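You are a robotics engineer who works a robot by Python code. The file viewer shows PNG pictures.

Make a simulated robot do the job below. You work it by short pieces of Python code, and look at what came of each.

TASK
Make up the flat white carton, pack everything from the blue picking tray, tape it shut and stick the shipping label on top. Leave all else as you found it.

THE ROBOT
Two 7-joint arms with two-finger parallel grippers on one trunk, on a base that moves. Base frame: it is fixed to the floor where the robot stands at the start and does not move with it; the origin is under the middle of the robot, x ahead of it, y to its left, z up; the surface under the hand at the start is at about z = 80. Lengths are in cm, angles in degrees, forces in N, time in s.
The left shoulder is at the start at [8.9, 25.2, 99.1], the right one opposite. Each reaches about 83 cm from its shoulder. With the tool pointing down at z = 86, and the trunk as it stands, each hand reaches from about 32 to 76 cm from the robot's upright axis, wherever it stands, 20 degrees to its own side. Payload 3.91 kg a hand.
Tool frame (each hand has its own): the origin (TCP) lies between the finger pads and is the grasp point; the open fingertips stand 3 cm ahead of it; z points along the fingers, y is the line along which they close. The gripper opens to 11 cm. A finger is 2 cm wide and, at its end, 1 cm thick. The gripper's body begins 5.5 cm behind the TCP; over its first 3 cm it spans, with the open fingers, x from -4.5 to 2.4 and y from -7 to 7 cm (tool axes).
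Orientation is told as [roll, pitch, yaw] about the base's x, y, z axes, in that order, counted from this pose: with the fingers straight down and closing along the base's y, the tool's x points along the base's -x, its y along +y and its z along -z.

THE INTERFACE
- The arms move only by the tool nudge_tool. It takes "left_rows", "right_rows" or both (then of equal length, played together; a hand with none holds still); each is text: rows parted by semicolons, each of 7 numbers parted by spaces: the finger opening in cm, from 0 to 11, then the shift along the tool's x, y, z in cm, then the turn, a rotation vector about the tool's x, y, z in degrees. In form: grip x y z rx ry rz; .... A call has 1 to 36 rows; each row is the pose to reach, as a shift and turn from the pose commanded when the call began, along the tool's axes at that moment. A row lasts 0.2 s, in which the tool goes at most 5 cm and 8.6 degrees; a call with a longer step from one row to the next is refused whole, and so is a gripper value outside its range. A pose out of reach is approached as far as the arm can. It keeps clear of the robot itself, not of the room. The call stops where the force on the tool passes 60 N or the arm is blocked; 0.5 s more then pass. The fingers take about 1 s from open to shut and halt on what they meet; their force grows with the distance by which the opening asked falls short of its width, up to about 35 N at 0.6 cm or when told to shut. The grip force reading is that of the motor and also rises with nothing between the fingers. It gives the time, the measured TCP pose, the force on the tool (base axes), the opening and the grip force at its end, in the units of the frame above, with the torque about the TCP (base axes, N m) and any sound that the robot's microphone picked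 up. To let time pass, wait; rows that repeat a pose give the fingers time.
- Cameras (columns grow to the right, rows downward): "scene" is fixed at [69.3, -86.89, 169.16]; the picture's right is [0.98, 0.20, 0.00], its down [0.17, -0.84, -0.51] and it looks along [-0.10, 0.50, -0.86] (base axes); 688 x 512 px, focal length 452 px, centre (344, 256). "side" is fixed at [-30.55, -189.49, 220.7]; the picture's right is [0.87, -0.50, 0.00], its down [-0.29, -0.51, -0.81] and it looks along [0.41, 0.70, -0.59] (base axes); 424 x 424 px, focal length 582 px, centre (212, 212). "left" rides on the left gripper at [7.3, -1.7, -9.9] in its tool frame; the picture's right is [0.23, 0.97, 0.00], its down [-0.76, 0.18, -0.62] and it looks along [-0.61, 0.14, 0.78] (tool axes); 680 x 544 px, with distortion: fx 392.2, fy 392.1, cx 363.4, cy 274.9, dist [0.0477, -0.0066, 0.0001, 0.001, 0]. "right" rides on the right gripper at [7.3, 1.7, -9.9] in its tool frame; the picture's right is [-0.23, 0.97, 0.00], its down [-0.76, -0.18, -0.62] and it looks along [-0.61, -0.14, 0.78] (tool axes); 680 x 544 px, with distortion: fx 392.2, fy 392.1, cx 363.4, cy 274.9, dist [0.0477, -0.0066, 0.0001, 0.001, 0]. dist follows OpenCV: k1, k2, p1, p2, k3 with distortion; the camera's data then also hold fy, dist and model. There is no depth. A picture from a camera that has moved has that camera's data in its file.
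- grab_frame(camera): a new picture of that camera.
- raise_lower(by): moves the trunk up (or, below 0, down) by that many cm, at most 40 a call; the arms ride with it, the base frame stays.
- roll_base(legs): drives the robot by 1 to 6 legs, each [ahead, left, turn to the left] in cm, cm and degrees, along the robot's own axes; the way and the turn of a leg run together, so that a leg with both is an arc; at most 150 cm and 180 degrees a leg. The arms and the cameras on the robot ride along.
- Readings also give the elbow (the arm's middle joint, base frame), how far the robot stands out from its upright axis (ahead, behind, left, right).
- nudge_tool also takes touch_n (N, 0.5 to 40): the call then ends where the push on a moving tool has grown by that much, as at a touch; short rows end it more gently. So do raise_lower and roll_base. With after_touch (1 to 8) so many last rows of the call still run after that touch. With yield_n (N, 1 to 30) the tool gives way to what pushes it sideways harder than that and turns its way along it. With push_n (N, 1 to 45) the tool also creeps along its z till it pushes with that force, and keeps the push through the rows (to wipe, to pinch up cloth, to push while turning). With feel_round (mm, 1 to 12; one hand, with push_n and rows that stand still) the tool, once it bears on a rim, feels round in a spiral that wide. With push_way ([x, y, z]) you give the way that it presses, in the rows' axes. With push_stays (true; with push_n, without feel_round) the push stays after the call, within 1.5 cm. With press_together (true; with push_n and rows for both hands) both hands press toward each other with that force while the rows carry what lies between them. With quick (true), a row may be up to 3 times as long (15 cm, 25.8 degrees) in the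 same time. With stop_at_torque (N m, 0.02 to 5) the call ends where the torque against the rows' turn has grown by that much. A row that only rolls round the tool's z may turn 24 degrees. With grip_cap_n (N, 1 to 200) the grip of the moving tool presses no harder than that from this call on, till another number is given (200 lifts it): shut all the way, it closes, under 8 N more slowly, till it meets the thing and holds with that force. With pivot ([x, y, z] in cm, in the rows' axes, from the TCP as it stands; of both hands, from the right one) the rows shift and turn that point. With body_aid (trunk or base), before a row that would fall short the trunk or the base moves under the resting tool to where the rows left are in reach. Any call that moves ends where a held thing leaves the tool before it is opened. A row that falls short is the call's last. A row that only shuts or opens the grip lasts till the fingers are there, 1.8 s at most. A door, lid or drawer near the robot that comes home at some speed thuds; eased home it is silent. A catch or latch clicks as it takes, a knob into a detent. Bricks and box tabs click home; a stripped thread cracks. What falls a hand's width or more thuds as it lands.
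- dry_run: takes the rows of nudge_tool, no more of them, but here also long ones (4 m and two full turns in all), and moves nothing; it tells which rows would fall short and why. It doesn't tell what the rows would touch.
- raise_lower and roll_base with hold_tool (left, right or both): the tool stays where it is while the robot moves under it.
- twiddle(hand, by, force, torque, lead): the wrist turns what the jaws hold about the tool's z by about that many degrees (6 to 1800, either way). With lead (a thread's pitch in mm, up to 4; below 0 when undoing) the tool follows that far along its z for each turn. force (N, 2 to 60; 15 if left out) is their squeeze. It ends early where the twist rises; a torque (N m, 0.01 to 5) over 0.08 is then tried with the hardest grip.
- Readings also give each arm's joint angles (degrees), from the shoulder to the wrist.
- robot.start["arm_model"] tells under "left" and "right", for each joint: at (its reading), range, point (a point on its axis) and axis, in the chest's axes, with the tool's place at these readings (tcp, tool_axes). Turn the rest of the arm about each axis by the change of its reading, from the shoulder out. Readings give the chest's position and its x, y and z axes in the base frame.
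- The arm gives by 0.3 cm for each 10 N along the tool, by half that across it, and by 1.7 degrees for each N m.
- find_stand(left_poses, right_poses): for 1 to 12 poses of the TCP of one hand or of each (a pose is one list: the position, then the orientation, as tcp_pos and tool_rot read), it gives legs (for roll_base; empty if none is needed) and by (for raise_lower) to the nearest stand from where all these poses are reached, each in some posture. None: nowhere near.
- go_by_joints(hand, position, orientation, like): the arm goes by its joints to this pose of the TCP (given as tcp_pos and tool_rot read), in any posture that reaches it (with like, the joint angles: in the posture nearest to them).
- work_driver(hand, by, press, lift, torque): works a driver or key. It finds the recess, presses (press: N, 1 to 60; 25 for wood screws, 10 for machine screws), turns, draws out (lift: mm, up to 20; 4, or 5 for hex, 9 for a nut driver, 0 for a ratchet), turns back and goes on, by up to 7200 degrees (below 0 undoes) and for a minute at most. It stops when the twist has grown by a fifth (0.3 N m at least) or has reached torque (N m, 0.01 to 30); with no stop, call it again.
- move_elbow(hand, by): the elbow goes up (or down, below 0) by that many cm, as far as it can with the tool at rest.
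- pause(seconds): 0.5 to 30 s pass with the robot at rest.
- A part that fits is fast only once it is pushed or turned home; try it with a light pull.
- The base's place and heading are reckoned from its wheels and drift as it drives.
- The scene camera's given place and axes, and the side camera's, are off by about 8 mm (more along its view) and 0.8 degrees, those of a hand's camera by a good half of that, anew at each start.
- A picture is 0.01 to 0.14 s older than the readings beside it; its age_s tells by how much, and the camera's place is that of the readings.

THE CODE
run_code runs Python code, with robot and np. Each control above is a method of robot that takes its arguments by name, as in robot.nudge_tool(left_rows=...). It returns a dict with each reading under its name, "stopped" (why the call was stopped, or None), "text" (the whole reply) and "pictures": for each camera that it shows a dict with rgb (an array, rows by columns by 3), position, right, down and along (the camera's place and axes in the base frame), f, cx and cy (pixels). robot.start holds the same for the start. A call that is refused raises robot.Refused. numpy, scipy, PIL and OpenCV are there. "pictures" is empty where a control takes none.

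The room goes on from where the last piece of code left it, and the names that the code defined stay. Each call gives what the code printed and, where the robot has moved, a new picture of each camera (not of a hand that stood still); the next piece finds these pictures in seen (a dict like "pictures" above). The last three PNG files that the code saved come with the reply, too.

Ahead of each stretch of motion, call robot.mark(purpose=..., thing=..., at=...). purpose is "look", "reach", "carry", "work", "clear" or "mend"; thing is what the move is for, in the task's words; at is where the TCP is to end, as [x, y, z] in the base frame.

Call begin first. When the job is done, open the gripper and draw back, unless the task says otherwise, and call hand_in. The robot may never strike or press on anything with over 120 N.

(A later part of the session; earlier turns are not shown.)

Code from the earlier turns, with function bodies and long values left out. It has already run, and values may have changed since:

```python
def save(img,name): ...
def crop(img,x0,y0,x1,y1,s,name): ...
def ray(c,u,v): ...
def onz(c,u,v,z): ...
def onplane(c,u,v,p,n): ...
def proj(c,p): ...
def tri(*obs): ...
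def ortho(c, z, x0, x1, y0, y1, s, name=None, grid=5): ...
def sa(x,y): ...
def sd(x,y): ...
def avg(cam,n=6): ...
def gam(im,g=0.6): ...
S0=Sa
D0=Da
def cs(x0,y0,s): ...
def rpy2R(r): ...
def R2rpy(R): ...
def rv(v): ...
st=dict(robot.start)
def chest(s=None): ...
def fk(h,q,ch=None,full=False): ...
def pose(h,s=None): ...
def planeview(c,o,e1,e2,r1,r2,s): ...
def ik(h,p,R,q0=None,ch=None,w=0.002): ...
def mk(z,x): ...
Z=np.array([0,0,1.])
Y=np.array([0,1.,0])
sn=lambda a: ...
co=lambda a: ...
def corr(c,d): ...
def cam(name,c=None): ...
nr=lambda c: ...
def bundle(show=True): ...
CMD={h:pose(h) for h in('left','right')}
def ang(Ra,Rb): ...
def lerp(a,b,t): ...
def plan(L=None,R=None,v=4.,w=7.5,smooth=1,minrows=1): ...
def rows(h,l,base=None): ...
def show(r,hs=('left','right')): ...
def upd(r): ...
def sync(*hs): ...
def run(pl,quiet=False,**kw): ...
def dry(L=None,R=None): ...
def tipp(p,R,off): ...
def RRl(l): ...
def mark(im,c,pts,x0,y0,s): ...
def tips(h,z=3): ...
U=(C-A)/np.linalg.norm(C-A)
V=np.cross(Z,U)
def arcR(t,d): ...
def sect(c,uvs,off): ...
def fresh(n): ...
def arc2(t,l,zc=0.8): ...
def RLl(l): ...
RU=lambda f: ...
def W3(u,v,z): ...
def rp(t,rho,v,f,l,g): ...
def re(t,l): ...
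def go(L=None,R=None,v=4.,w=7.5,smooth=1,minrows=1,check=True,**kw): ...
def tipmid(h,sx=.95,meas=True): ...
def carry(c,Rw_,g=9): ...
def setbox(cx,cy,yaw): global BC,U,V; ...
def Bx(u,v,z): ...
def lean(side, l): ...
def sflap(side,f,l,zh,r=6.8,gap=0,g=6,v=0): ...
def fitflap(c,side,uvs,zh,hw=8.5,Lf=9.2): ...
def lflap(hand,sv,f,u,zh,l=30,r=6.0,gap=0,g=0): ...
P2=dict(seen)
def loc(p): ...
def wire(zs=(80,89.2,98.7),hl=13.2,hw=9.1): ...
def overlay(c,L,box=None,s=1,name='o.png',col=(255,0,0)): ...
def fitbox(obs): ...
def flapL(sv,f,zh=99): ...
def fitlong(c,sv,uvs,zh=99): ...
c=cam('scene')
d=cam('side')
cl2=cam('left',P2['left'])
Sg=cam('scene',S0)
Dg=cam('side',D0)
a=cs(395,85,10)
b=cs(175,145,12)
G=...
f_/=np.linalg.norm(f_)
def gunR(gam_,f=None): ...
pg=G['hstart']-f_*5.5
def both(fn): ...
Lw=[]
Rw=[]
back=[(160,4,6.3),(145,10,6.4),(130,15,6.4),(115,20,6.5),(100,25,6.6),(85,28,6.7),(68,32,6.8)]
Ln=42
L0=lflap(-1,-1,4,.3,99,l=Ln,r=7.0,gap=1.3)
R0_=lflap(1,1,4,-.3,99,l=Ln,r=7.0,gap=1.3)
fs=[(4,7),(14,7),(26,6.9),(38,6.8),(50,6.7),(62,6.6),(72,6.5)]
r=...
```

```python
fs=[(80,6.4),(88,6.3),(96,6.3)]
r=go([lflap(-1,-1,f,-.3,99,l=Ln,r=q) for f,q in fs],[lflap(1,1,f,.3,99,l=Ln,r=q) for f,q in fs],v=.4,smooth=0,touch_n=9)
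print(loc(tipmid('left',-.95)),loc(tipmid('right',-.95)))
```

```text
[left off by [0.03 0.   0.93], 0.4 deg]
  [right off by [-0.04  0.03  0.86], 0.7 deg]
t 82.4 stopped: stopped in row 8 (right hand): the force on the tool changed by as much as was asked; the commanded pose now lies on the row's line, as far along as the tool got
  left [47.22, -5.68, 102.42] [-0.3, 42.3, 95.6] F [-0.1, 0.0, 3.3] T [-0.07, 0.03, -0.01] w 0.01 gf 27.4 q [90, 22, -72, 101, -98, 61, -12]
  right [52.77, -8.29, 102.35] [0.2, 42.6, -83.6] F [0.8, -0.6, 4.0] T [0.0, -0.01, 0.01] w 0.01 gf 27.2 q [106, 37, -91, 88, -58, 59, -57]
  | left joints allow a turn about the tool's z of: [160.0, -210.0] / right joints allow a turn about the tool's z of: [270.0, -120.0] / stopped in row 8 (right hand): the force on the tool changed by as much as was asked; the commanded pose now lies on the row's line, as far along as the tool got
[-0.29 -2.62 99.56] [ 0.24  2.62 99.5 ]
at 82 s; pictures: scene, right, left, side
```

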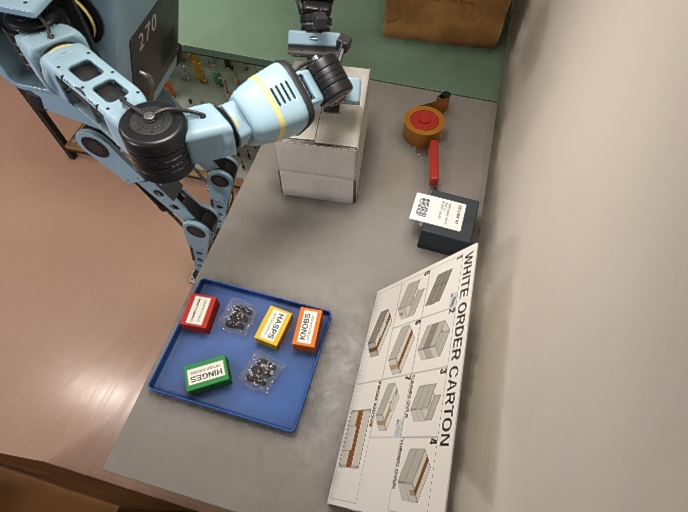

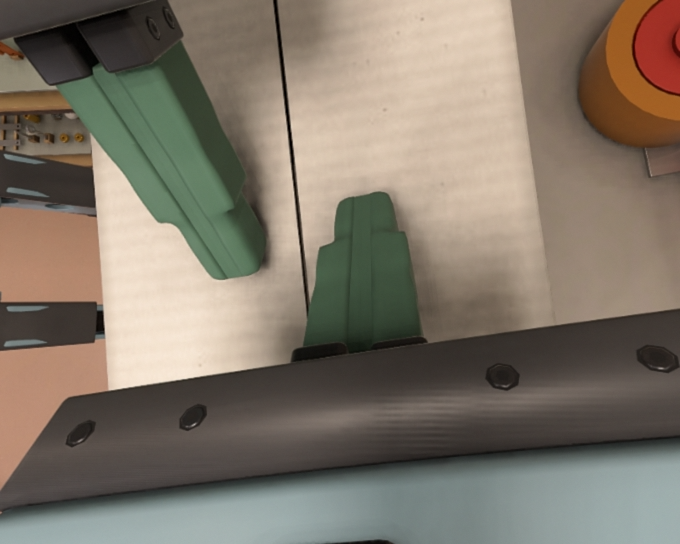

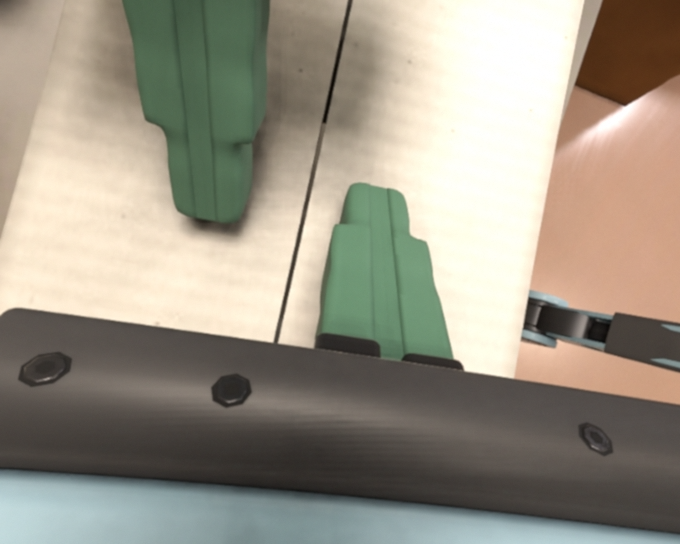

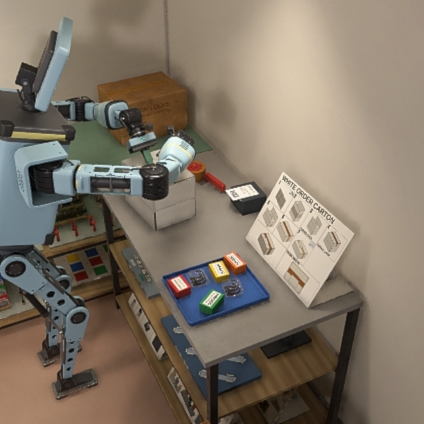

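```python
cr=cam('right');cl=cam('left')
print([loc(onz(cr,*uv,99.4)) for uv in[(275,0),(307,310),(511,0),(553,325),(108,388)]],[loc(onz(cl,*uv,99.4)) for uv in[(350,0),(276,340),(582,10),(517,375)]])
def basepose(): return np.array(st['robot x, y, heading'],float)
def leg_to(x,y,h):
    b=basepose();d=rv(-Z*b[2])@np.array([x-b[0],y-b[1],0]);t=np.radians(h-b[2])
    if abs(t)<1e-3: return [d[0],d[1],0.]
    s,c_=np.sin(t)/t,(1-np.cos(t))/t
    a_,l_=np.linalg.solve([[s,-c_],[c_,s]],d[:2]);return [float(a_),float(l_),float(h-b[2])]
def ride(p,R,frm,to):
    Q=rv(Z*(to[2]-frm[2]));return Q@(np.array(p)-[frm[0],frm[1],0])+[to[0],to[1],0],Q@R
SG=(9,-15,30)
hov=(pg-f_*4+Z*19,gunR(45))
p_,R_=ride(*hov,SG,basepose());print(p_,R2rpy(R_))
def strad(g,z,u=-6,l=38,v=0): 
    R=lean(-1,l);return (tipp(Bx(u,v,z),R,[-.95,0,3]),R,g)
fs=[(76,6.3),(62,6.3),(48,6.3),(38,6.4)]
Lw=[lflap(-1,-1,f,-.3,99.2,l=Ln,r=q) for f,q in fs];Rw=[lflap(1,1,f,.3,99.2,l=Ln,r=q) for f,q in fs]
Lw+=[(Lw[-1][0]+Z*4.5-U*1.5,Lw[-1][1],2),strad(9,110)];Rw+=[(Rw[-1][0]+Z*3+V*2+U*3,Rw[-1][1],2),(p_,R_,6)]
robot.mark(purpose='clear',thing='long bottom flaps of the carton',at=list(p_))
r=go(Lw,Rw,v=2.5)
```

```text
[array([-10.24,   0.11,  99.4 ]), array([ 2.65, -0.5 , 99.4 ]), array([-7.62,  9.12, 99.4 ]), array([ 4.56,  8.51, 99.4 ]), array([ 4.57, -9.6 , 99.4 ])] [array([ 8.17, -0.74, 99.4 ]), array([-4.69, -0.26, 99.4 ]), array([10.2 , -9.92, 99.4 ]), array([-4.62, -9.44, 99.4 ])]
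[ 62.04 -29.41 103.  ] [   0.     45.   -113.42]
t 85.5 stopped: None
  left [49.34, 0.03, 112.67] [0.4, 37.6, 96.3] F [-0.5, -0.5, 0.1] T [-0.01, -0.01, 0.0] w 8.96 gf 0.0 q [100, 26, -65, 98, -86, 75, -14]
  right [62.03, -29.55, 103.0] [-0.1, 44.5, -113.4] F [-0.2, 1.0, 0.5] T [0.03, -0.02, 0.02] w 5.96 gf 0.1 q [104, 52, -90, 72, -55, 58, -58]
  | left joints allow a turn about the tool's z of: [150.0, -190.0] / right joints allow a turn about the tool's z of: [250.0, -120.0]
at 85 s; pictures: scene, right, left, side
```

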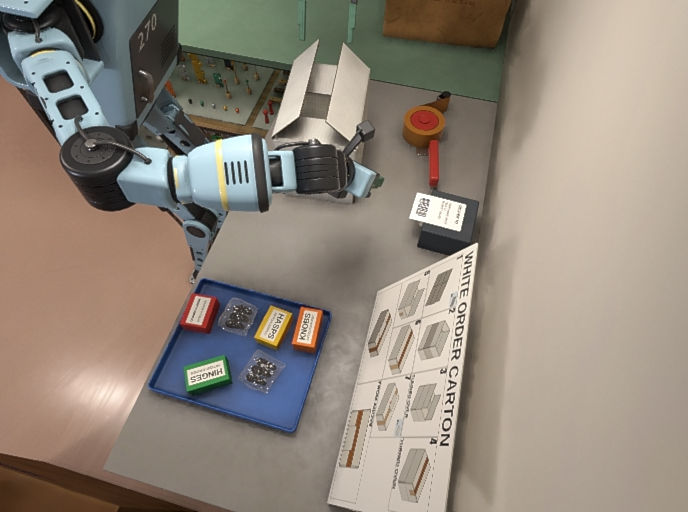

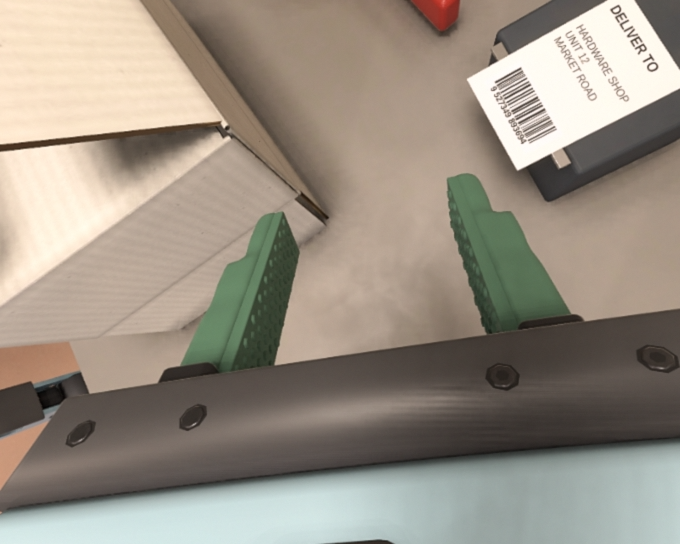

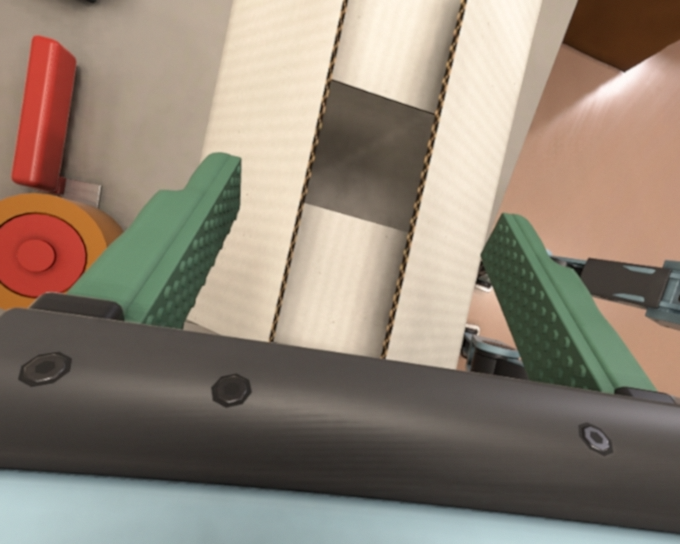

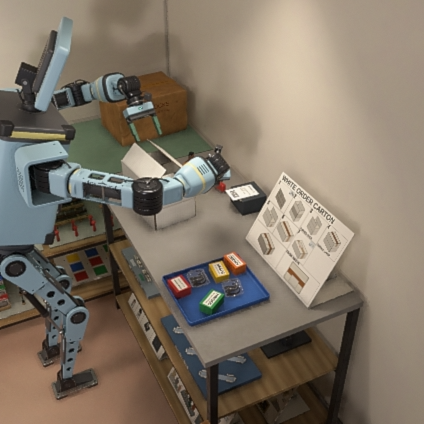

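```python
P3=dict(seen);q=Bx(0,-.4,0);setbox(q[0],q[1],3.6)
robot.mark(purpose='reach',thing='tape gun',at=list(pg))
leg=leg_to(*SG);print(leg)
r=robot.roll_base(legs=[leg],hold_tool='left');upd(r);sync();show(r);print(st['robot x, y, heading'],st['right_elbow'],st['left_elbow'])
```

```text
[5.133055816803383, -16.91580982057385, 30.0]
t 91.4 stopped: stopped in leg 1: the robot was blocked (the scanner: something stands in the base's way); the commanded pose is now the measured one
  left [49.16, 0.07, 112.62] [0.1, 37.7, 95.9] F [0.0, 0.4, -0.3] T [0.0, 0.02, -0.01] w 8.96 gf 0.0 q [100, 18, -65, 94, -80, 79, -28]
  right [72.79, -18.14, 102.96] [-0.1, 44.5, -95.2] F [0.2, -0.1, 0.2] T [-0.01, 0.04, 0.04] w 5.96 gf 0.0 q [104, 52, -90, 72, -55, 58, -58]
  | stops so far: 1 / stopped in leg 1: the robot was blocked (the scanner: something stands in the base's way); the commanded pose is now the measured one
[4.48, -9.57, 18.1] [45.83, -48.21, 118.53] [29.11, 33.3, 116.31]
at 91 s; pictures: scene, right, side
```

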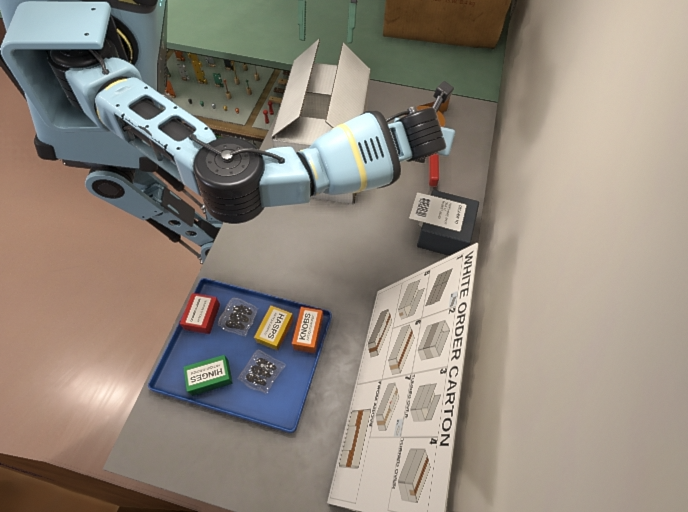

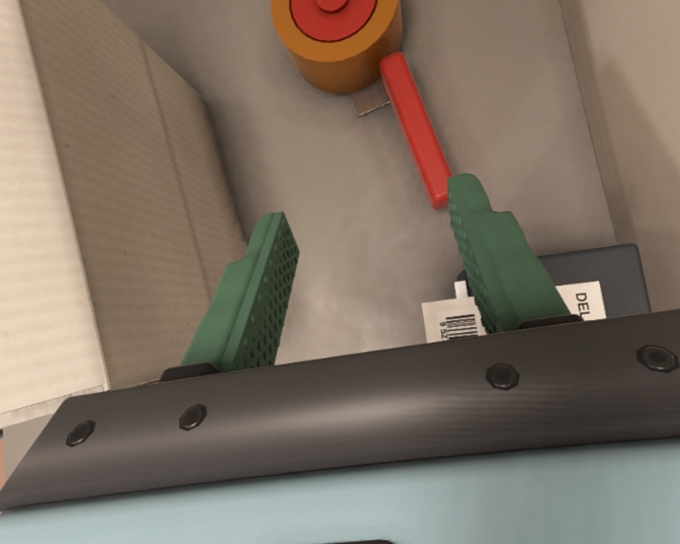

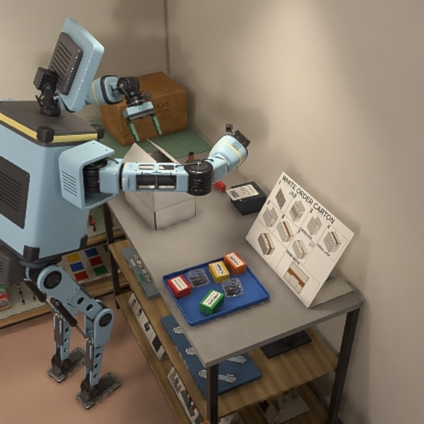

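```python
P4=dict(seen)
r=robot.raise_lower(by=-15,hold_tool='both');upd(r);sync();show(r);print(st['chest position'],st['right_elbow'])
r=go(R=[(np.array([76.9,-4.5,100.]),gunR(52),5.5)]);print(st['right_elbow'])
```

```text
t 94.3 stopped: None
  left [49.07, 0.02, 112.65] [0.0, 37.6, 95.8] F [-0.4, -0.7, -0.2] T [0.0, 0.02, -0.01] w 8.96 gf 0.1 q [127, 13, -54, 90, -72, 91, -17]
  right [72.89, -18.14, 102.94] [0.0, 44.5, -95.2] F [-1.0, 0.2, 1.5] T [0.0, -0.01, -0.01] w 5.96 gf 0.0 q [132, 56, -83, 80, -58, 72, -43]
  | stops so far: 1
[10.56, -7.48, 105.97] [47.67, -48.92, 108.28]
t 95.5 stopped: None
  right [76.8, -4.25, 99.98] [0.1, 51.8, -83.2] F [-0.1, -0.6, -0.7] T [-0.01, -0.01, 0.01] w 5.56 gf 0.1 q [125, 31, -78, 53, -52, 73, -60]
  | right joints allow a turn about the tool's z of: [260.0, -110.0] / stops so far: 1
[53.18, -35.9, 106.07]
at 95 s; pictures: scene, right, side
```

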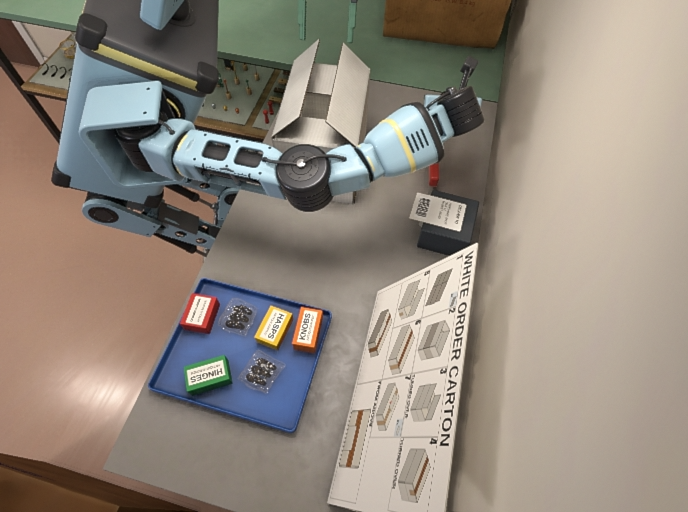

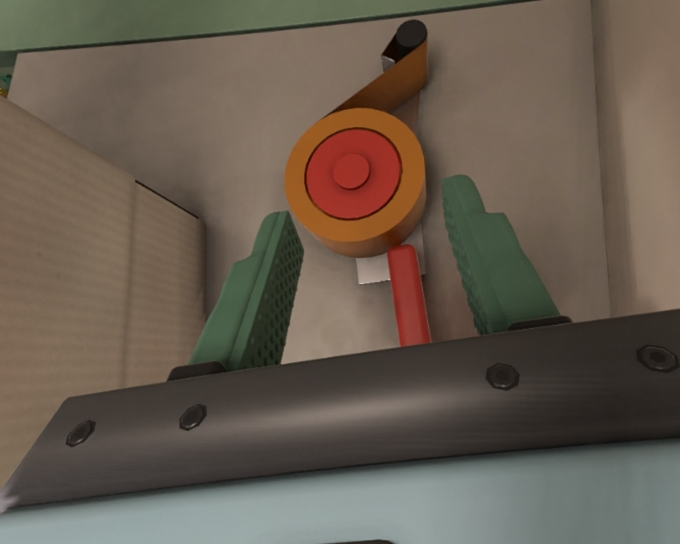

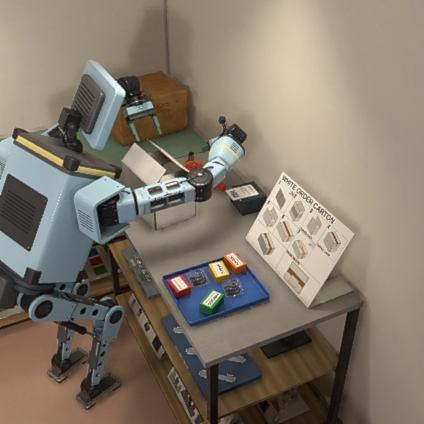

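```python
P5=dict(seen);ca,_=avg('right',4)
crop(gam(ca['rgb'],.55),340,5,460,135,9,'a.png');crop(gam(ca['rgb'],.7),270,90,450,350,4,'b.png');crop(gam(P4['right']['rgb'],.7),260,0,480,220,4,'c.png')
```

```text
at 95 s; pictures: a.png, b.png, c.png
```

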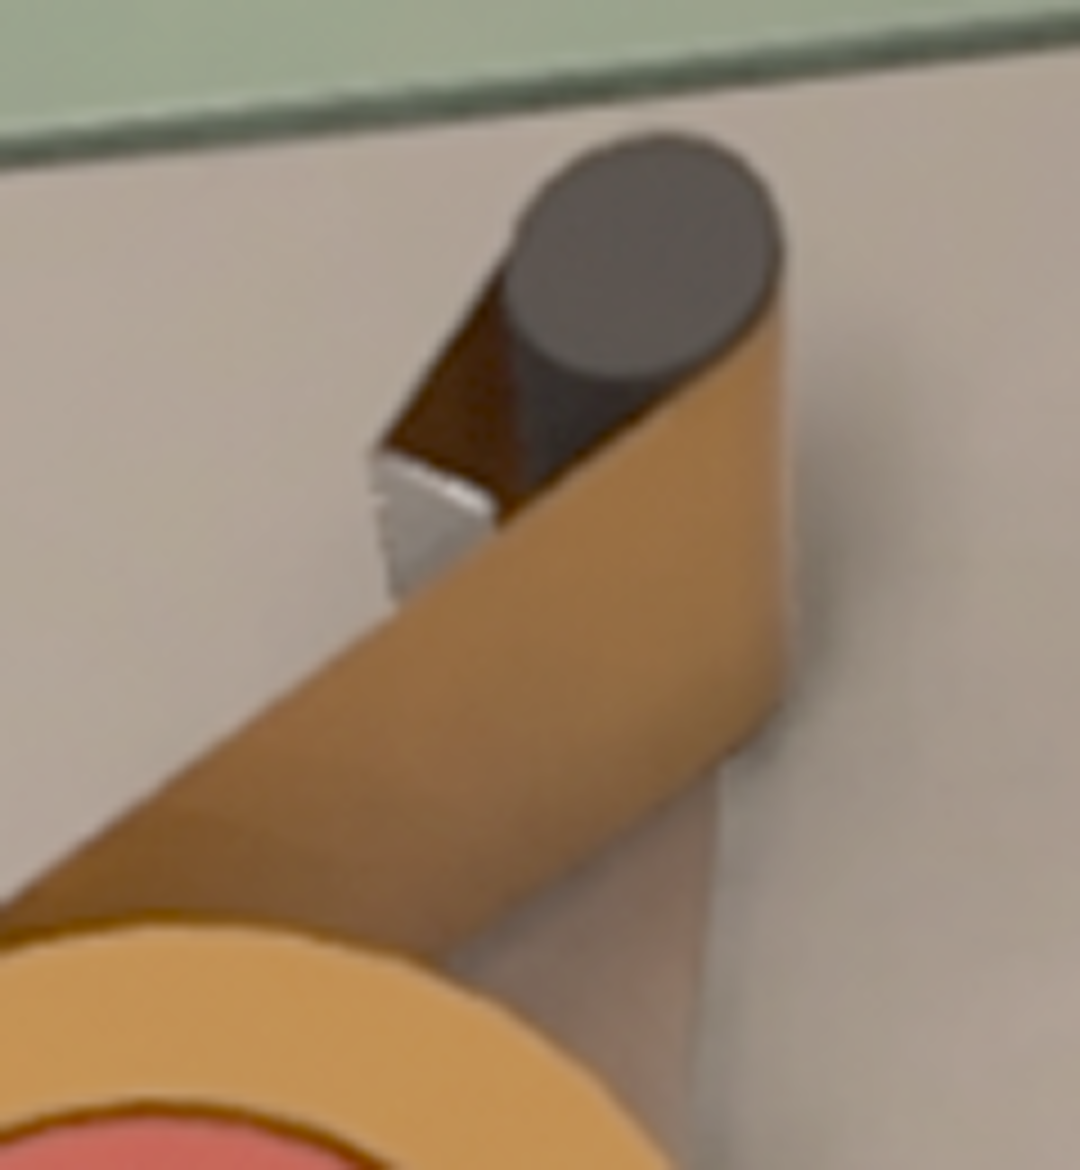

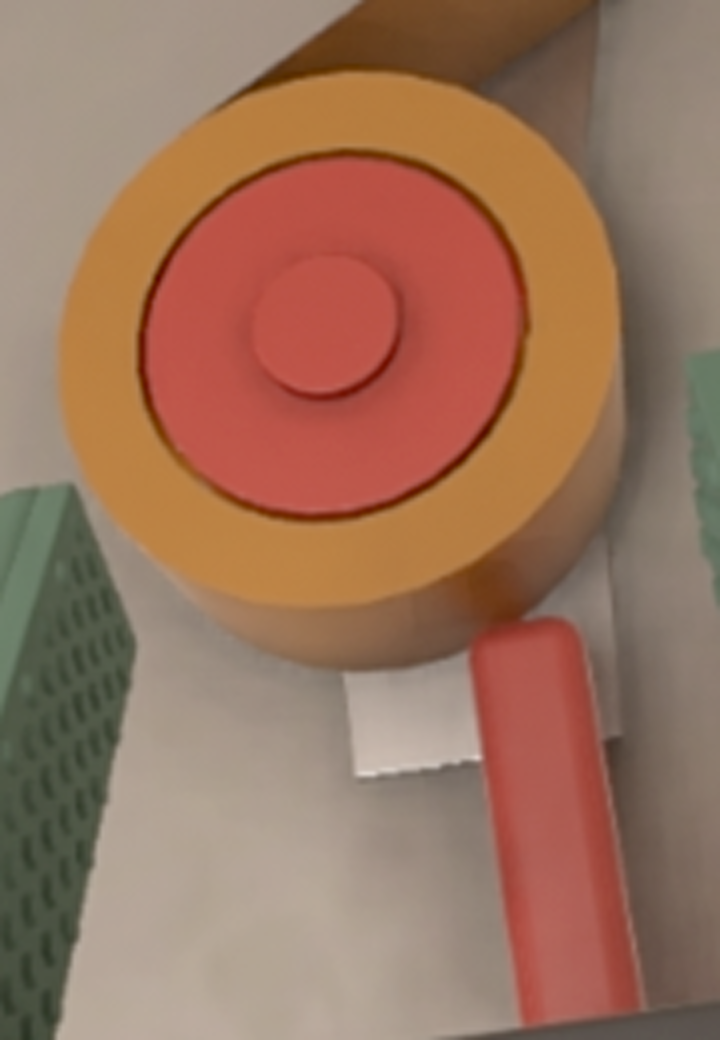

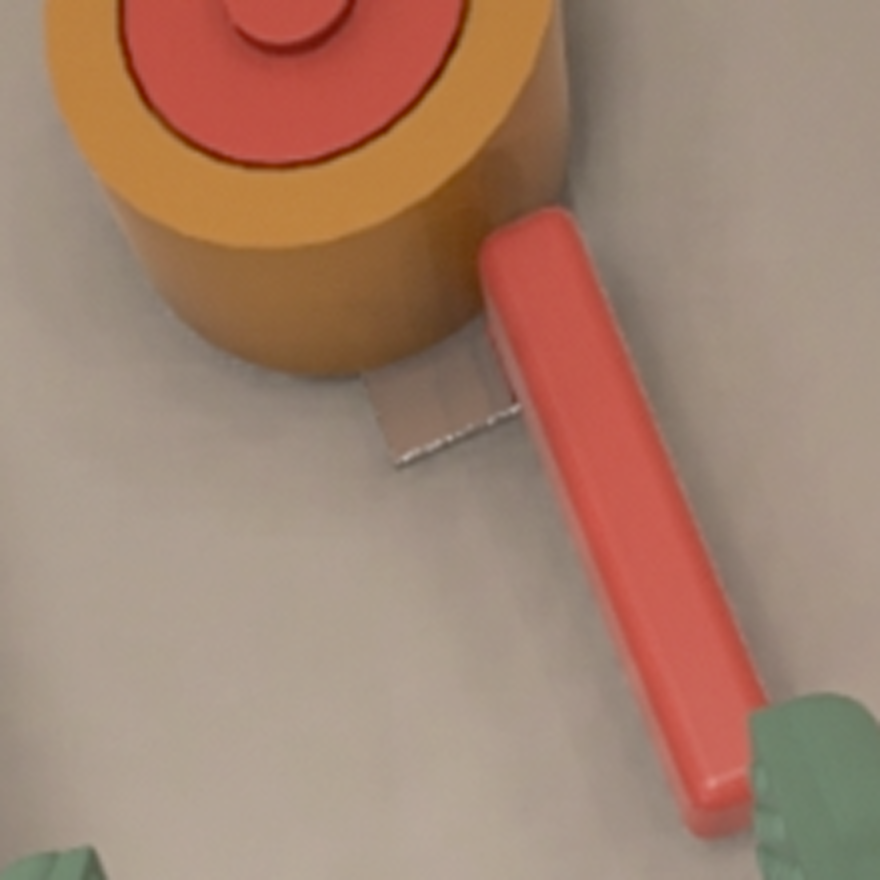

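```python
c5=cam('right',P5['right']);c4=cam('right',P4['right'])
A_=cs(340,5,9);B_=cs(270,90,4);C_=cs(260,0,4)
def circ(c,uvs,z):
    P=np.array([onz(c,*uv,z) for uv in uvs])[:,:2];M=np.c_[2*P,np.ones(len(P))];s=np.linalg.lstsq(M,(P**2).sum(1),rcond=None)[0];r=np.sqrt(s[2]+s[0]**2+s[1]**2);return np.r_[s[:2],r,np.std(np.linalg.norm(P-s[:2],axis=1))]
print('plate corner',tri((c5,*B_(356,777)),(c4,*C_(398,464))))
print('handle start mid',tri((c5,*B_(527,622)),(c4,*C_(522,220))))
for z in(85,85.5,86):
    print(z,'hub',circ(c5,[B_(*p) for p in[(141,345),(345,151),(527,320),(320,520),(195,215),(470,465)]],z),circ(c4,[C_(*p) for p in[(120,10),(275,166),(466,5),(165,118),(395,118)]],z))
zt=85.4
print('roll',circ(c5,[B_(*p) for p in[(59,355),(360,71),(618,300),(315,606),(150,160),(525,520)]],zt))
print('roller',circ(c5,[A_(*p) for p in[(502,280),(660,132),(783,240),(630,380),(555,172),(740,335)]],zt+.1))
print('blade tip',onz(c5,*A_(372,456),zt),'root',onz(c5,*A_(497,512),zt))
print('handle',[onz(c5,*B_(*p),84.3) for p in[(472,660),(587,650),(522,1020),(642,1000)]])
print('handle4',[onz(c4,*C_(*p),84.3) for p in[(482,255),(578,222),(695,805),(768,705)]],'end bottom',[onz(c4,*C_(705,837),z) for z in(81,81.5,82)])
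print('plate',[onz(c5,*B_(*p),80.2) for p in[(356,777),(622,736),(598,30)]],onz(c5,*A_(718,770),80.2))
```

```text
plate corner (array([72.68, -0.88, 80.11]), array([0.08, 0.08]))
handle start mid (array([76.63,  1.09, 84.06]), array([0.02, 0.02]))
85 hub [73.2   6.74  3.76  0.06] [73.33  6.85  3.69  0.03]
85.5 hub [73.3   6.49  3.69  0.06] [73.35  6.41  3.63  0.03]
86 hub [73.41  6.23  3.62  0.06] [73.37  5.97  3.57  0.03]
roll [73.27  6.57  5.3   0.01]
roller [78.04 17.46  1.19  0.01]
blade tip [75.67 16.05 85.4 ] root [76.73 15.32 85.4 ]
handle [array([75.61,  0.39, 84.3 ]), array([77.68,  0.43, 84.3 ]), array([76.27, -6.08, 84.3 ]), array([78.32, -5.79, 84.3 ])]
handle4 [array([75.68,  0.5 , 84.3 ]), array([77.7 ,  0.48, 84.3 ]), array([ 76.92, -11.78,  84.3 ]), array([ 78.76, -10.27,  84.3 ])] end bottom [array([ 77.2 , -11.67,  81.  ]), array([ 77.16, -11.79,  81.5 ]), array([ 77.12, -11.91,  82.  ])]
plate [array([72.63, -0.86, 80.2 ]), array([78.14, -0.3 , 80.2 ]), array([78.37, 15.77, 80.2 ])] [78.42 16.46 80.2 ]
at 95 s; pictures: none, as the robot has not moved
```

```python
gf=np.array([-.098,.995,0]);gf/=np.linalg.norm(gf);gn=np.cross(Z,gf);H0=np.array([76.63,1.0,82.85])
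Rg=gunR(40,gf);pg=H0-gf*3.6-Rg[:,2]*1.0
q,e=ik('right',pg,Rg);pts=fk('right',q,full=True)[2];print(q,e,pts[3],pts[5])
robot.mark(purpose='reach',thing='tape gun',at=list(pg))
r=go(R=[(pg+Z*4-gf*1,Rg,5.5),(pg,Rg,5.5)],v=2.5);print(st['right_elbow'])
```

```text
[115.02  26.77 -85.82  49.35 -60.24  64.87 -64.45] 0.0001200528012195243 [ 53.07 -33.05 100.76] [ 78.25 -15.38  98.17]
  [right off by [-0.3   0.12  0.  ], 0.2 deg]
t 97.3 stopped: None
  right [76.75, -3.1, 83.62] [0.3, 40.0, -84.1] F [-0.4, 1.1, -0.5] T [0.01, 0.01, 0.03] w 5.56 gf 0.2 q [115, 27, -87, 51, -60, 64, -64]
  | right joints allow a turn about the tool's z of: [250.0, -110.0] / stops so far: 1
[53.15, -33.37, 100.9]
at 97 s; pictures: scene, right, side
```

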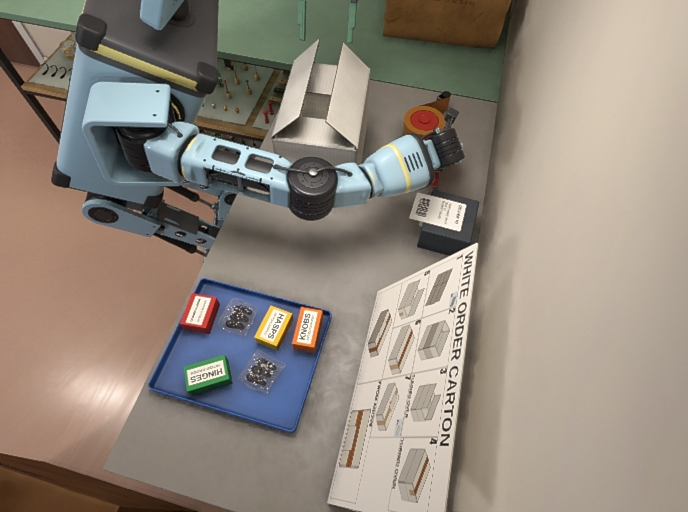

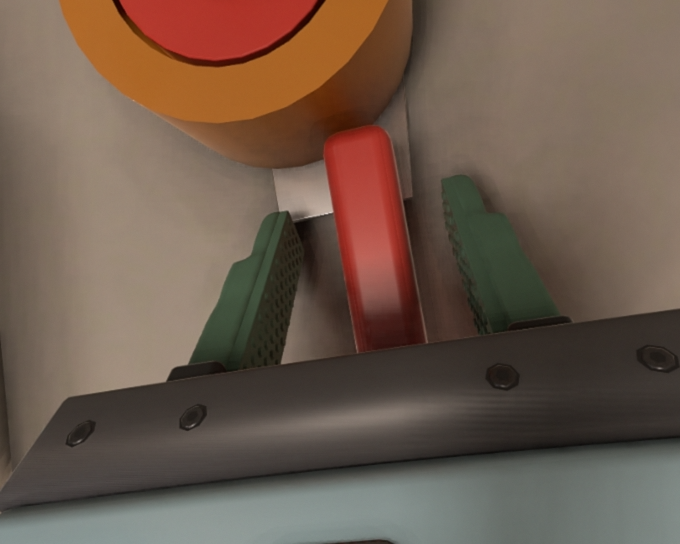

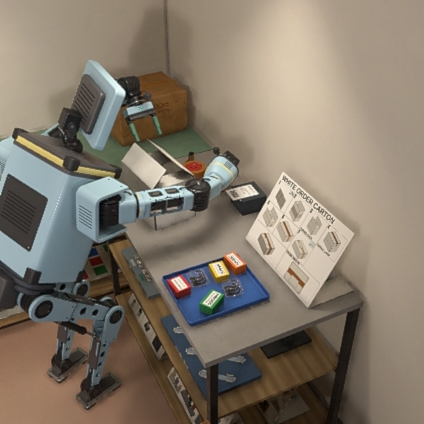

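```python
r=run({'right':[(pg,Rg,0)]})
pm,Rm=pose('right');GRASP=(pm.copy(),Rm.copy());ref=fresh('right');save(ref['rgb'],'a.png')
robot.mark(purpose='carry',thing='tape gun',at=[50,-24,118])
r=go(R=[(pg+Z*3,Rg,0),(pg+Z*14+np.array([-3,-3,0]),Rg,0)],v=2.5)
```

```text
[right off by [-0.35  0.07  0.04], 0.0 deg]
t 98.0 stopped: None
  right [76.7, -3.15, 83.66] [0.0, 40.0, -84.4] F [0.6, 0.6, -0.3] T [0.06, -0.19, -0.05] w 2.19 gf 34.6 q [116, 28, -87, 51, -60, 64, -64]
  | right joints allow a turn about the tool's z of: [250.0, -110.0] / stops so far: 1
t 99.8 stopped: None
  right [73.85, -6.08, 97.58] [-0.1, 39.4, -84.3] F [0.7, 0.5, -4.4] T [-0.36, -0.14, 0.01] w 2.18 gf 35.1 q [128, 36, -84, 66, -60, 73, -50]
  | right joints allow a turn about the tool's z of: [250.0, -120.0] / stops so far: 1
at 100 s; pictures: scene, right, side, a.png
```

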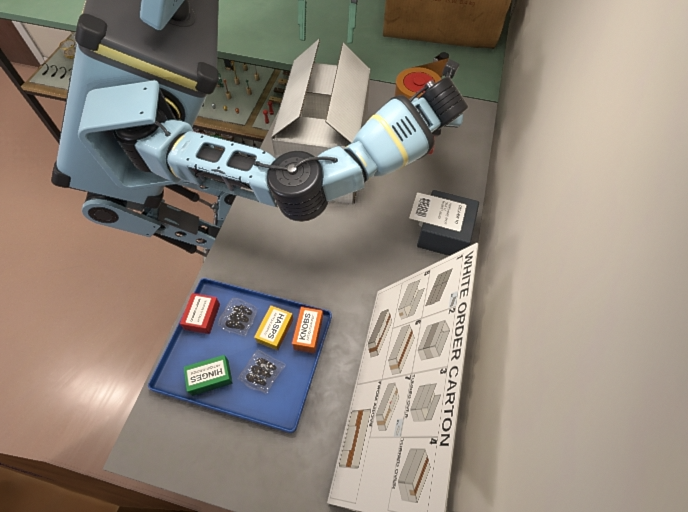

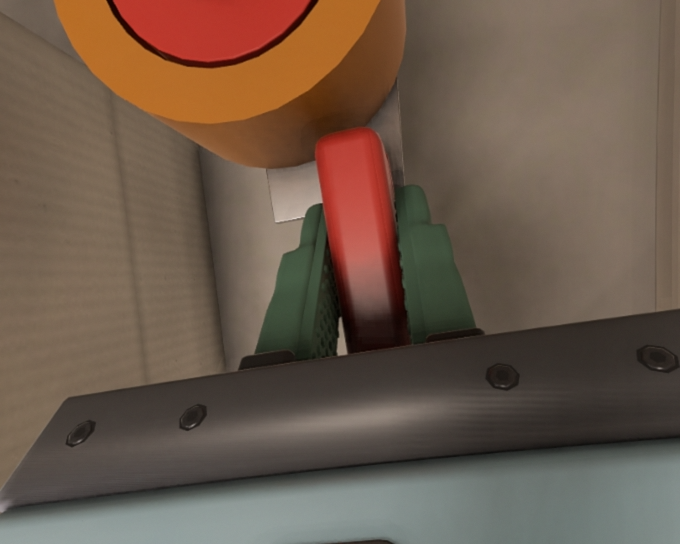

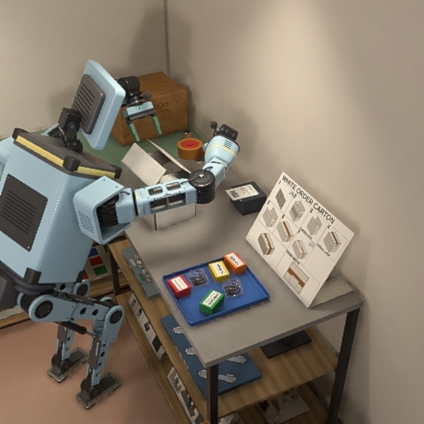

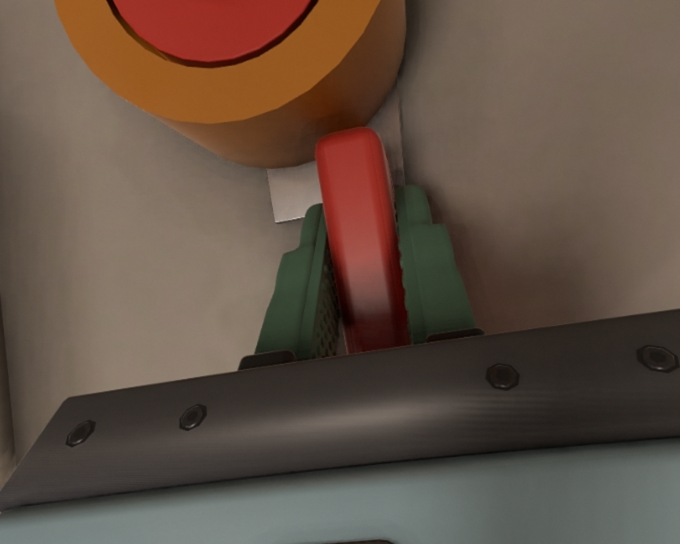

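```python
ROL=np.array([15.12,3.02,13.69]);fT=np.array([co(40),0,sn(40)]);aT=np.array([sn(40),0,-co(40)]);nT=np.array([0,-1.,0])
def gun(u,z,lam,v=0):
    f=-Z*co(lam)+U*sn(lam);a=-V;R=mk(f*sn(40)-a*co(40),f*co(40)+a*sn(40));return (tipp(Bx(u,v,z),R,ROL),R,0)
def gunpts(p,R):
    c=p+R@ROL;f,n=R@fT,R@nT
    return dict(roller=c,blade=c-1.17*f+2.5*n,roll=c-10.37*f+5.81*n,hend=c-29.2*f+3.02*n)
def chest_at(b,pos=(2.35,0,121.),pitch=19.06):
    Q=rv(Z*b[2]);return (Q@np.array(pos)+[b[0],b[1],0],Q@rv(Y*pitch))
path=[(17,97,0),(14.4,94.5,0),(14.4,99.5,0),(13,100.6,5),(6,100.6,15),(-3,100.6,28),(-13,100.6,40),(-14.4,99,45),(-14.4,94.5,45),(-14.4,94.5,25)]
for b in[(-5,-3,18),(-8,-3,10),(-6,2,0)]:
    print(b);ch=chest_at(b);q=[90,70,-80,130,-60,60,-150]
    for s in path:
        p,R,_=gun(*s);q,e=ik('right',p,R,q,ch);pts=fk('right',q,ch,True)[2];print(' ',s,np.round(q).astype(int),round(e,2),pts[3],pts[5])
    p,R,_=strad(5,99.4);q,e=ik('left',p,R,None,ch);print('  left',np.round(q),round(e,2))
```

```text
(-5, -3, 18)
  (17, 97, 0) [ 106   84  -66  135 -121   83 -116] 0.0 [ 22.99 -54.89 121.19] [ 35.56 -27.98 129.6 ]
  (14.4, 94.5, 0) [ 103   80  -69  137 -126   84 -110] 0.0 [ 24.99 -53.7  120.56] [ 35.4  -25.39 127.1 ]
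  (14.4, 99.5, 0) [ 109   77  -65  133 -119   90 -114] 0.0 [ 26.11 -52.91 121.66] [ 35.4  -25.39 132.1 ]
  (13, 100.6, 5) [ 113   68  -66  132 -121   99 -114] 0.0 [ 30.05 -49.59 122.48] [ 35.13 -21.14 133.34]
  (6, 100.6, 15) [ 118   45  -75  125 -126  114 -108] 0.0 [ 37.49 -38.14 124.9 ] [ 34.34  -8.48 132.87]
  (-3, 100.6, 28) [ 129   17  -94  105 -120  114 -102] 0.0 [ 38.19 -22.87 131.52] [ 33.33   7.6  130.8 ]
  (-13, 100.6, 40) [ 127  -11 -100   70 -122  113 -115] 0.0 [ 33.01  -7.2  129.85] [ 32.32  23.57 127.51]
  (-14.4, 99, 45) [ 124  -19 -104   59 -124  112 -120] 0.0 [ 30.68  -3.4  127.59] [ 32.09  27.24 124.18]
  (-14.4, 94.5, 45) [ 120  -20 -107   59 -125  110 -117] 0.0 [ 31.04  -3.13 125.11] [ 32.09  27.24 119.68]
  (-14.4, 94.5, 25) [ 122    1  -96   87 -126  110  -99] 0.0 [ 36.95 -13.11 127.54] [ 32.71  17.39 125.32]
  left [ 96.  -1. -72.  61. -83.  73. -49.] 0.0
(-8, -3, 10)
  (17, 97, 0) [ 109   68  -72  122 -124   80 -120] 0.0 [ 20.71 -53.72 121.24] [ 35.56 -27.98 129.6 ]
  (14.4, 94.5, 0) [ 107   65  -74  124 -129   80 -115] 0.0 [ 22.24 -52.5  120.44] [ 35.4  -25.39 127.1 ]
  (14.4, 99.5, 0) [ 112   63  -71  121 -122   85 -118] 0.0 [ 22.92 -51.84 122.24] [ 35.4  -25.39 132.1 ]
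  (13, 100.6, 5) [ 115   55  -73  120 -124   92 -118] 0.0 [ 25.71 -48.85 123.51] [ 35.13 -21.14 133.34]
  (6, 100.6, 15) [ 119   35  -80  113 -129  104 -113] 0.0 [ 31.46 -38.45 126.04] [ 34.34  -8.48 132.87]
  (-3, 100.6, 28) [ 122    8  -87   92 -131  111 -115] 0.0 [ 32.85 -23.13 127.96] [ 33.33   7.6  130.8 ]
  (-13, 100.6, 40) [ 119  -22  -90   53 -140  108 -130] 0.22 [ 26.73  -6.98 125.61] [ 32.26  23.33 127.5 ]
  (-14.4, 99, 45) [ 115  -22  -90   56 -146  109 -132] 3.15 [ 27.05  -6.93 123.27] [ 31.33  23.63 124.21]
  (-14.4, 94.5, 45) [ 108  -22  -90   56 -152  109 -131] 3.1 [ 27.19  -6.9  119.96] [ 31.36  23.68 119.83]
  (-14.4, 94.5, 25) [ 108  -10  -79   73 -150  111 -119] 0.0 [ 30.85 -12.98 120.1 ] [ 32.71  17.39 125.32]
  left [ 95.   7. -70.  63. -84.  73. -47.] 0.0
(-6, 2, 0)
  (17, 97, 0) [ 110   61  -74  117 -122   73 -126] 0.0 [ 16.71 -51.03 121.48] [ 35.56 -27.98 129.6 ]
  (14.4, 94.5, 0) [ 108   59  -76  119 -126   74 -121] 0.0 [ 18.07 -50.1  120.61] [ 35.4  -25.39 127.1 ]
  (14.4, 99.5, 0) [ 113   57  -73  116 -120   78 -124] 0.0 [ 18.69 -49.54 122.6 ] [ 35.4  -25.39 132.1 ]
  (13, 100.6, 5) [ 116   51  -75  116 -122   85 -123] 0.0 [ 21.3  -47.11 124.  ] [ 35.13 -21.14 133.34]
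  (6, 100.6, 15) [ 120   31  -81  112 -127   97 -117] 0.0 [ 27.54 -37.96 126.72] [ 34.34  -8.48 132.87]
  (-3, 100.6, 28) [ 124    5  -88   95 -130  106 -116] 0.0 [ 30.55 -23.08 128.87] [ 33.33   7.6  130.8 ]
  (-13, 100.6, 40) [ 121  -22  -90   64 -137  108 -127] 0.91 [ 27.33  -7.95 126.51] [ 32.09  22.53 127.51]
  (-14.4, 99, 45) [ 116  -22  -90   67 -144  109 -130] 3.93 [ 27.77  -7.95 123.88] [ 31.25  22.72 124.3 ]
  (-14.4, 94.5, 45) [ 108  -22  -90   67 -151  110 -130] 3.9 [ 27.98  -7.95 119.92] [ 31.28  22.74 119.87]
  (-14.4, 94.5, 25) [ 107  -13  -79   78 -150  110 -121] 0.0 [ 30.02 -12.87 119.85] [ 32.71  17.39 125.32]
  left [ 93.  20. -70.  81. -89.  68. -31.] 0.0
at 100 s; pictures: none, as the robot has not moved
```

```python
BOX0=(BC[0],BC[1],3.6);BOX1=(50.3,-18,3.6);ST=(-5,-3,10)
r=robot.raise_lower(by=15,hold_tool='left');upd(r);sync();show(r)
setbox(*BOX1);p_,R_=ride(*gun(19.5,99,0)[:2],ST,basepose());setbox(*BOX0)
pl_=plan(R=[(p_,R_,0)],v=3.5,w=6.5)['right']
for k in pl_[::3]+pl_[-1:]: print({n:np.round(v,0).tolist() for n,v in gunpts(*k[:2]).items()})
```

```text
t 102.7 stopped: None
  left [49.28, 0.12, 112.55] [0.2, 37.7, 95.9] F [0.3, -0.9, -0.2] T [-0.01, -0.03, -0.02] w 8.96 gf 0.0 q [100, 18, -65, 94, -80, 79, -28]
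  right [74.16, -6.19, 112.33] [0.1, 39.8, -84.1] F [0.3, 0.4, -3.8] T [-0.32, -0.11, 0.01] w 2.19 gf 35.2 q [107, 27, -69, 50, -72, 82, -56]
  | stops so far: 1
{'roller': [73.0, 13.0, 111.0], 'blade': [71.0, 11.0, 111.0], 'roll': [69.0, 1.0, 111.0], 'hend': [75.0, -17.0, 113.0]}
{'roller': [69.0, 6.0, 108.0], 'blade': [67.0, 4.0, 108.0], 'roll': [67.0, -5.0, 110.0], 'hend': [75.0, -21.0, 116.0]}
{'roller': [65.0, -1.0, 105.0], 'blade': [64.0, -3.0, 105.0], 'roll': [65.0, -12.0, 108.0], 'hend': [75.0, -25.0, 119.0]}
{'roller': [63.0, -9.0, 102.0], 'blade': [62.0, -12.0, 102.0], 'roll': [64.0, -20.0, 108.0], 'hend': [74.0, -29.0, 122.0]}
{'roller': [62.0, -18.0, 100.0], 'blade': [62.0, -21.0, 101.0], 'roll': [65.0, -27.0, 107.0], 'hend': [72.0, -32.0, 124.0]}
{'roller': [63.0, -27.0, 99.0], 'blade': [64.0, -30.0, 100.0], 'roll': [65.0, -35.0, 108.0], 'hend': [69.0, -35.0, 127.0]}
{'roller': [65.0, -36.0, 99.0], 'blade': [66.0, -38.0, 100.0], 'roll': [66.0, -41.0, 109.0], 'hend': [66.0, -39.0, 128.0]}
{'roller': [65.0, -36.0, 99.0], 'blade': [66.0, -38.0, 100.0], 'roll': [66.0, -41.0, 109.0], 'hend': [66.0, -39.0, 128.0]}
at 103 s; pictures: scene, right, side
```

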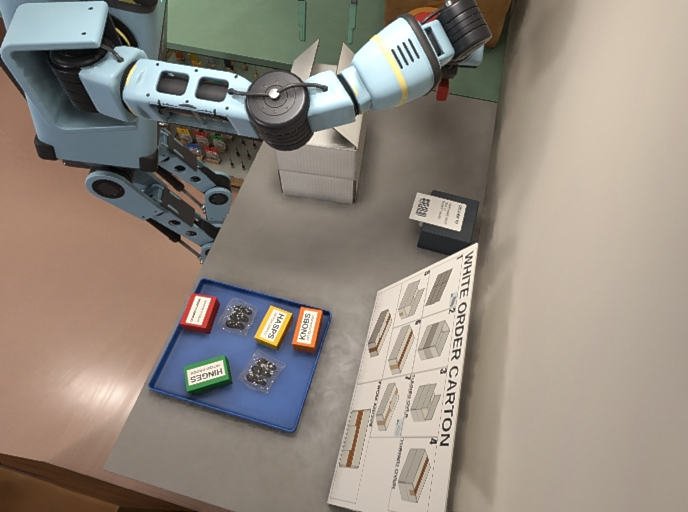

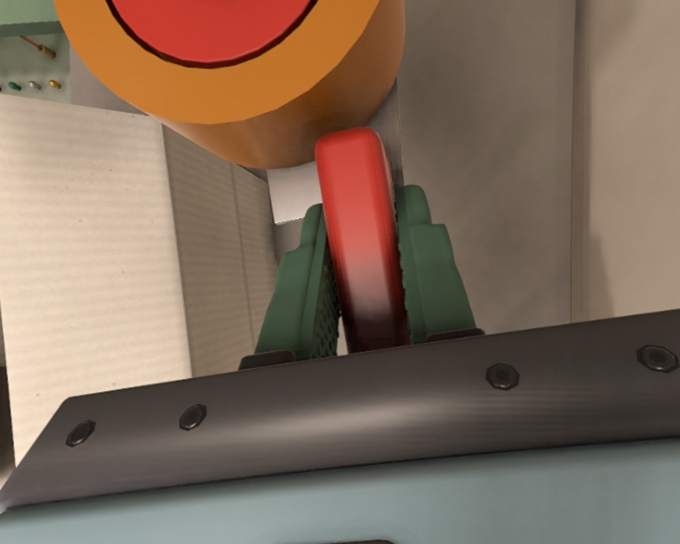

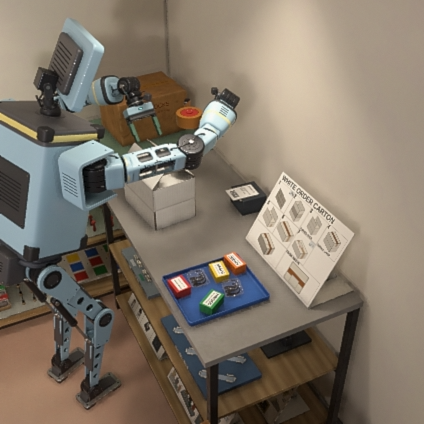

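```python
mid=lerp((*CMD['right'],0),(p_,R_,0),.55)
robot.mark(purpose='carry',thing='tape gun',at=[51,-40,119])
r=go(R=[(mid[0]+np.array([2.5,-2,5]),mid[1],0),(p_,R_,0)],v=3.5,w=6.5,smooth=2)
r=robot.roll_base(legs=[leg_to(*ST)],hold_tool='left');upd(r);sync();show(r);print(st['robot x, y, heading'],st['right_elbow'],st['left_elbow'])
```

```text
t 107.0 stopped: None
  right [65.01, -38.88, 119.58] [0.7, -49.7, 11.1] F [-0.1, -0.7, -4.0] T [0.06, 0.04, 0.02] w 2.19 gf 35.0 q [113, 89, -73, 120, -110, 69, -140]
  | right joints allow a turn about the tool's z of: [310.0, -30.0] / stops so far: 1
t 110.0 stopped: None
  left [49.62, -0.05, 112.57] [0.2, 38.0, 95.8] F [0.9, 0.9, -0.9] T [-0.01, 0.02, 0.0] w 8.96 gf 0.0 q [102, 11, -66, 74, -82, 78, -33]
  right [50.93, -40.69, 119.51] [0.2, -49.6, 3.2] F [0.6, 0.4, -3.9] T [0.09, 0.04, 0.02] w 2.19 gf 34.7 q [113, 88, -73, 120, -110, 70, -140]
  | stops so far: 1
[-4.49, -2.99, 10.1] [13.22, -59.33, 121.72] [27.44, 31.83, 117.74]
at 110 s; pictures: scene, right, side
```

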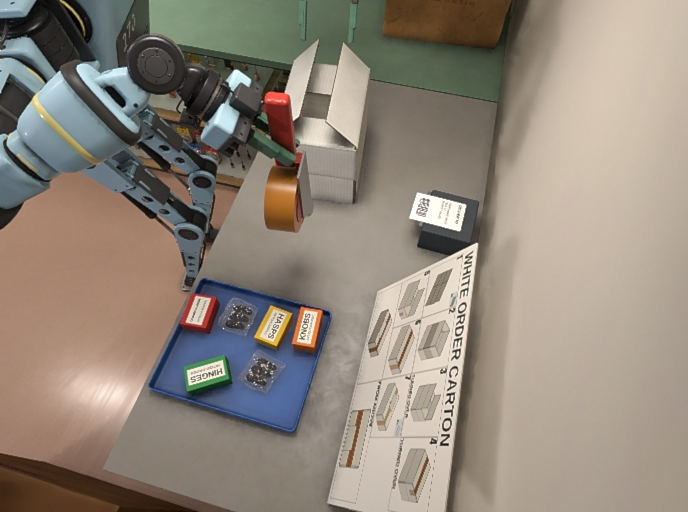

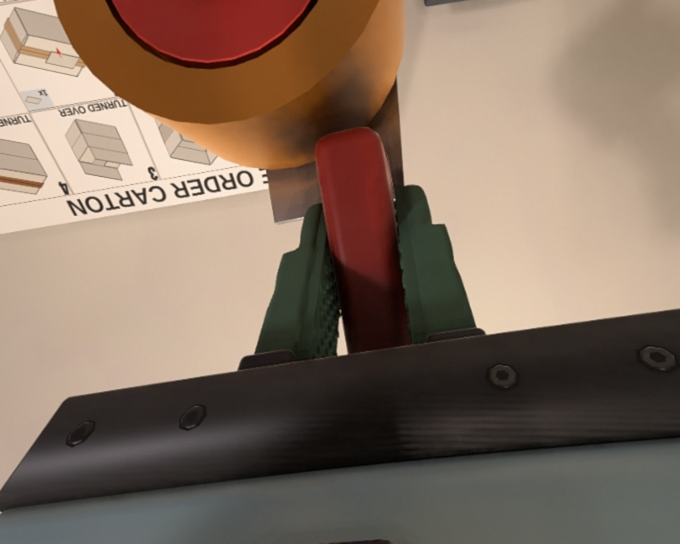

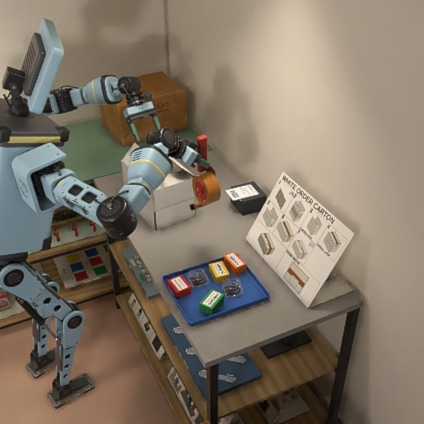

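```python
def gunwire():
    p,R=pose('right');g=gunpts(p,R);f,n,a=R@fT,R@nT,R@aT;L=[]
    for c0,r_,w in((g['roller'],1.2,2.5),(g['roll'],5.3,2.4)):
        for s in(-1,1):
            P=[c0+a*s*w+r_*(f*co(t)+n*sn(t)) for t in range(0,361,20)];L+=list(zip(P[:-1],P[1:]))
    L.append((g['blade']-a*2.5,g['blade']+a*2.5));return L
cl=fresh('left');c=cam('scene');d=cam('side')
fn,ff=fitlong(cl,-1,[(463,0),(385,355)]),fitlong(cl,1,[(346,0),(274,340)]);print(fn,ff)
W=wire()+flapL(1,45)+flapL(-1,45)+[(Bx(s*3.85,-8.5,97.6),Bx(s*3.85,8.5,97.6)) for s in(-1,1)]
overlay(cl,W,None,1.5,'a.png');overlay(c,W+gunwire(),(240,30,390,250),5,'b.png');overlay(d,W+gunwire(),(110,125,240,240),7,'c.png')
```

```text
(np.float64(45.60640416826411), array([-0.09,  0.07])) (np.float64(43.06969827681498), array([ 0.11, -0.1 ]))
at 110 s; pictures: a.png, b.png, c.png
```

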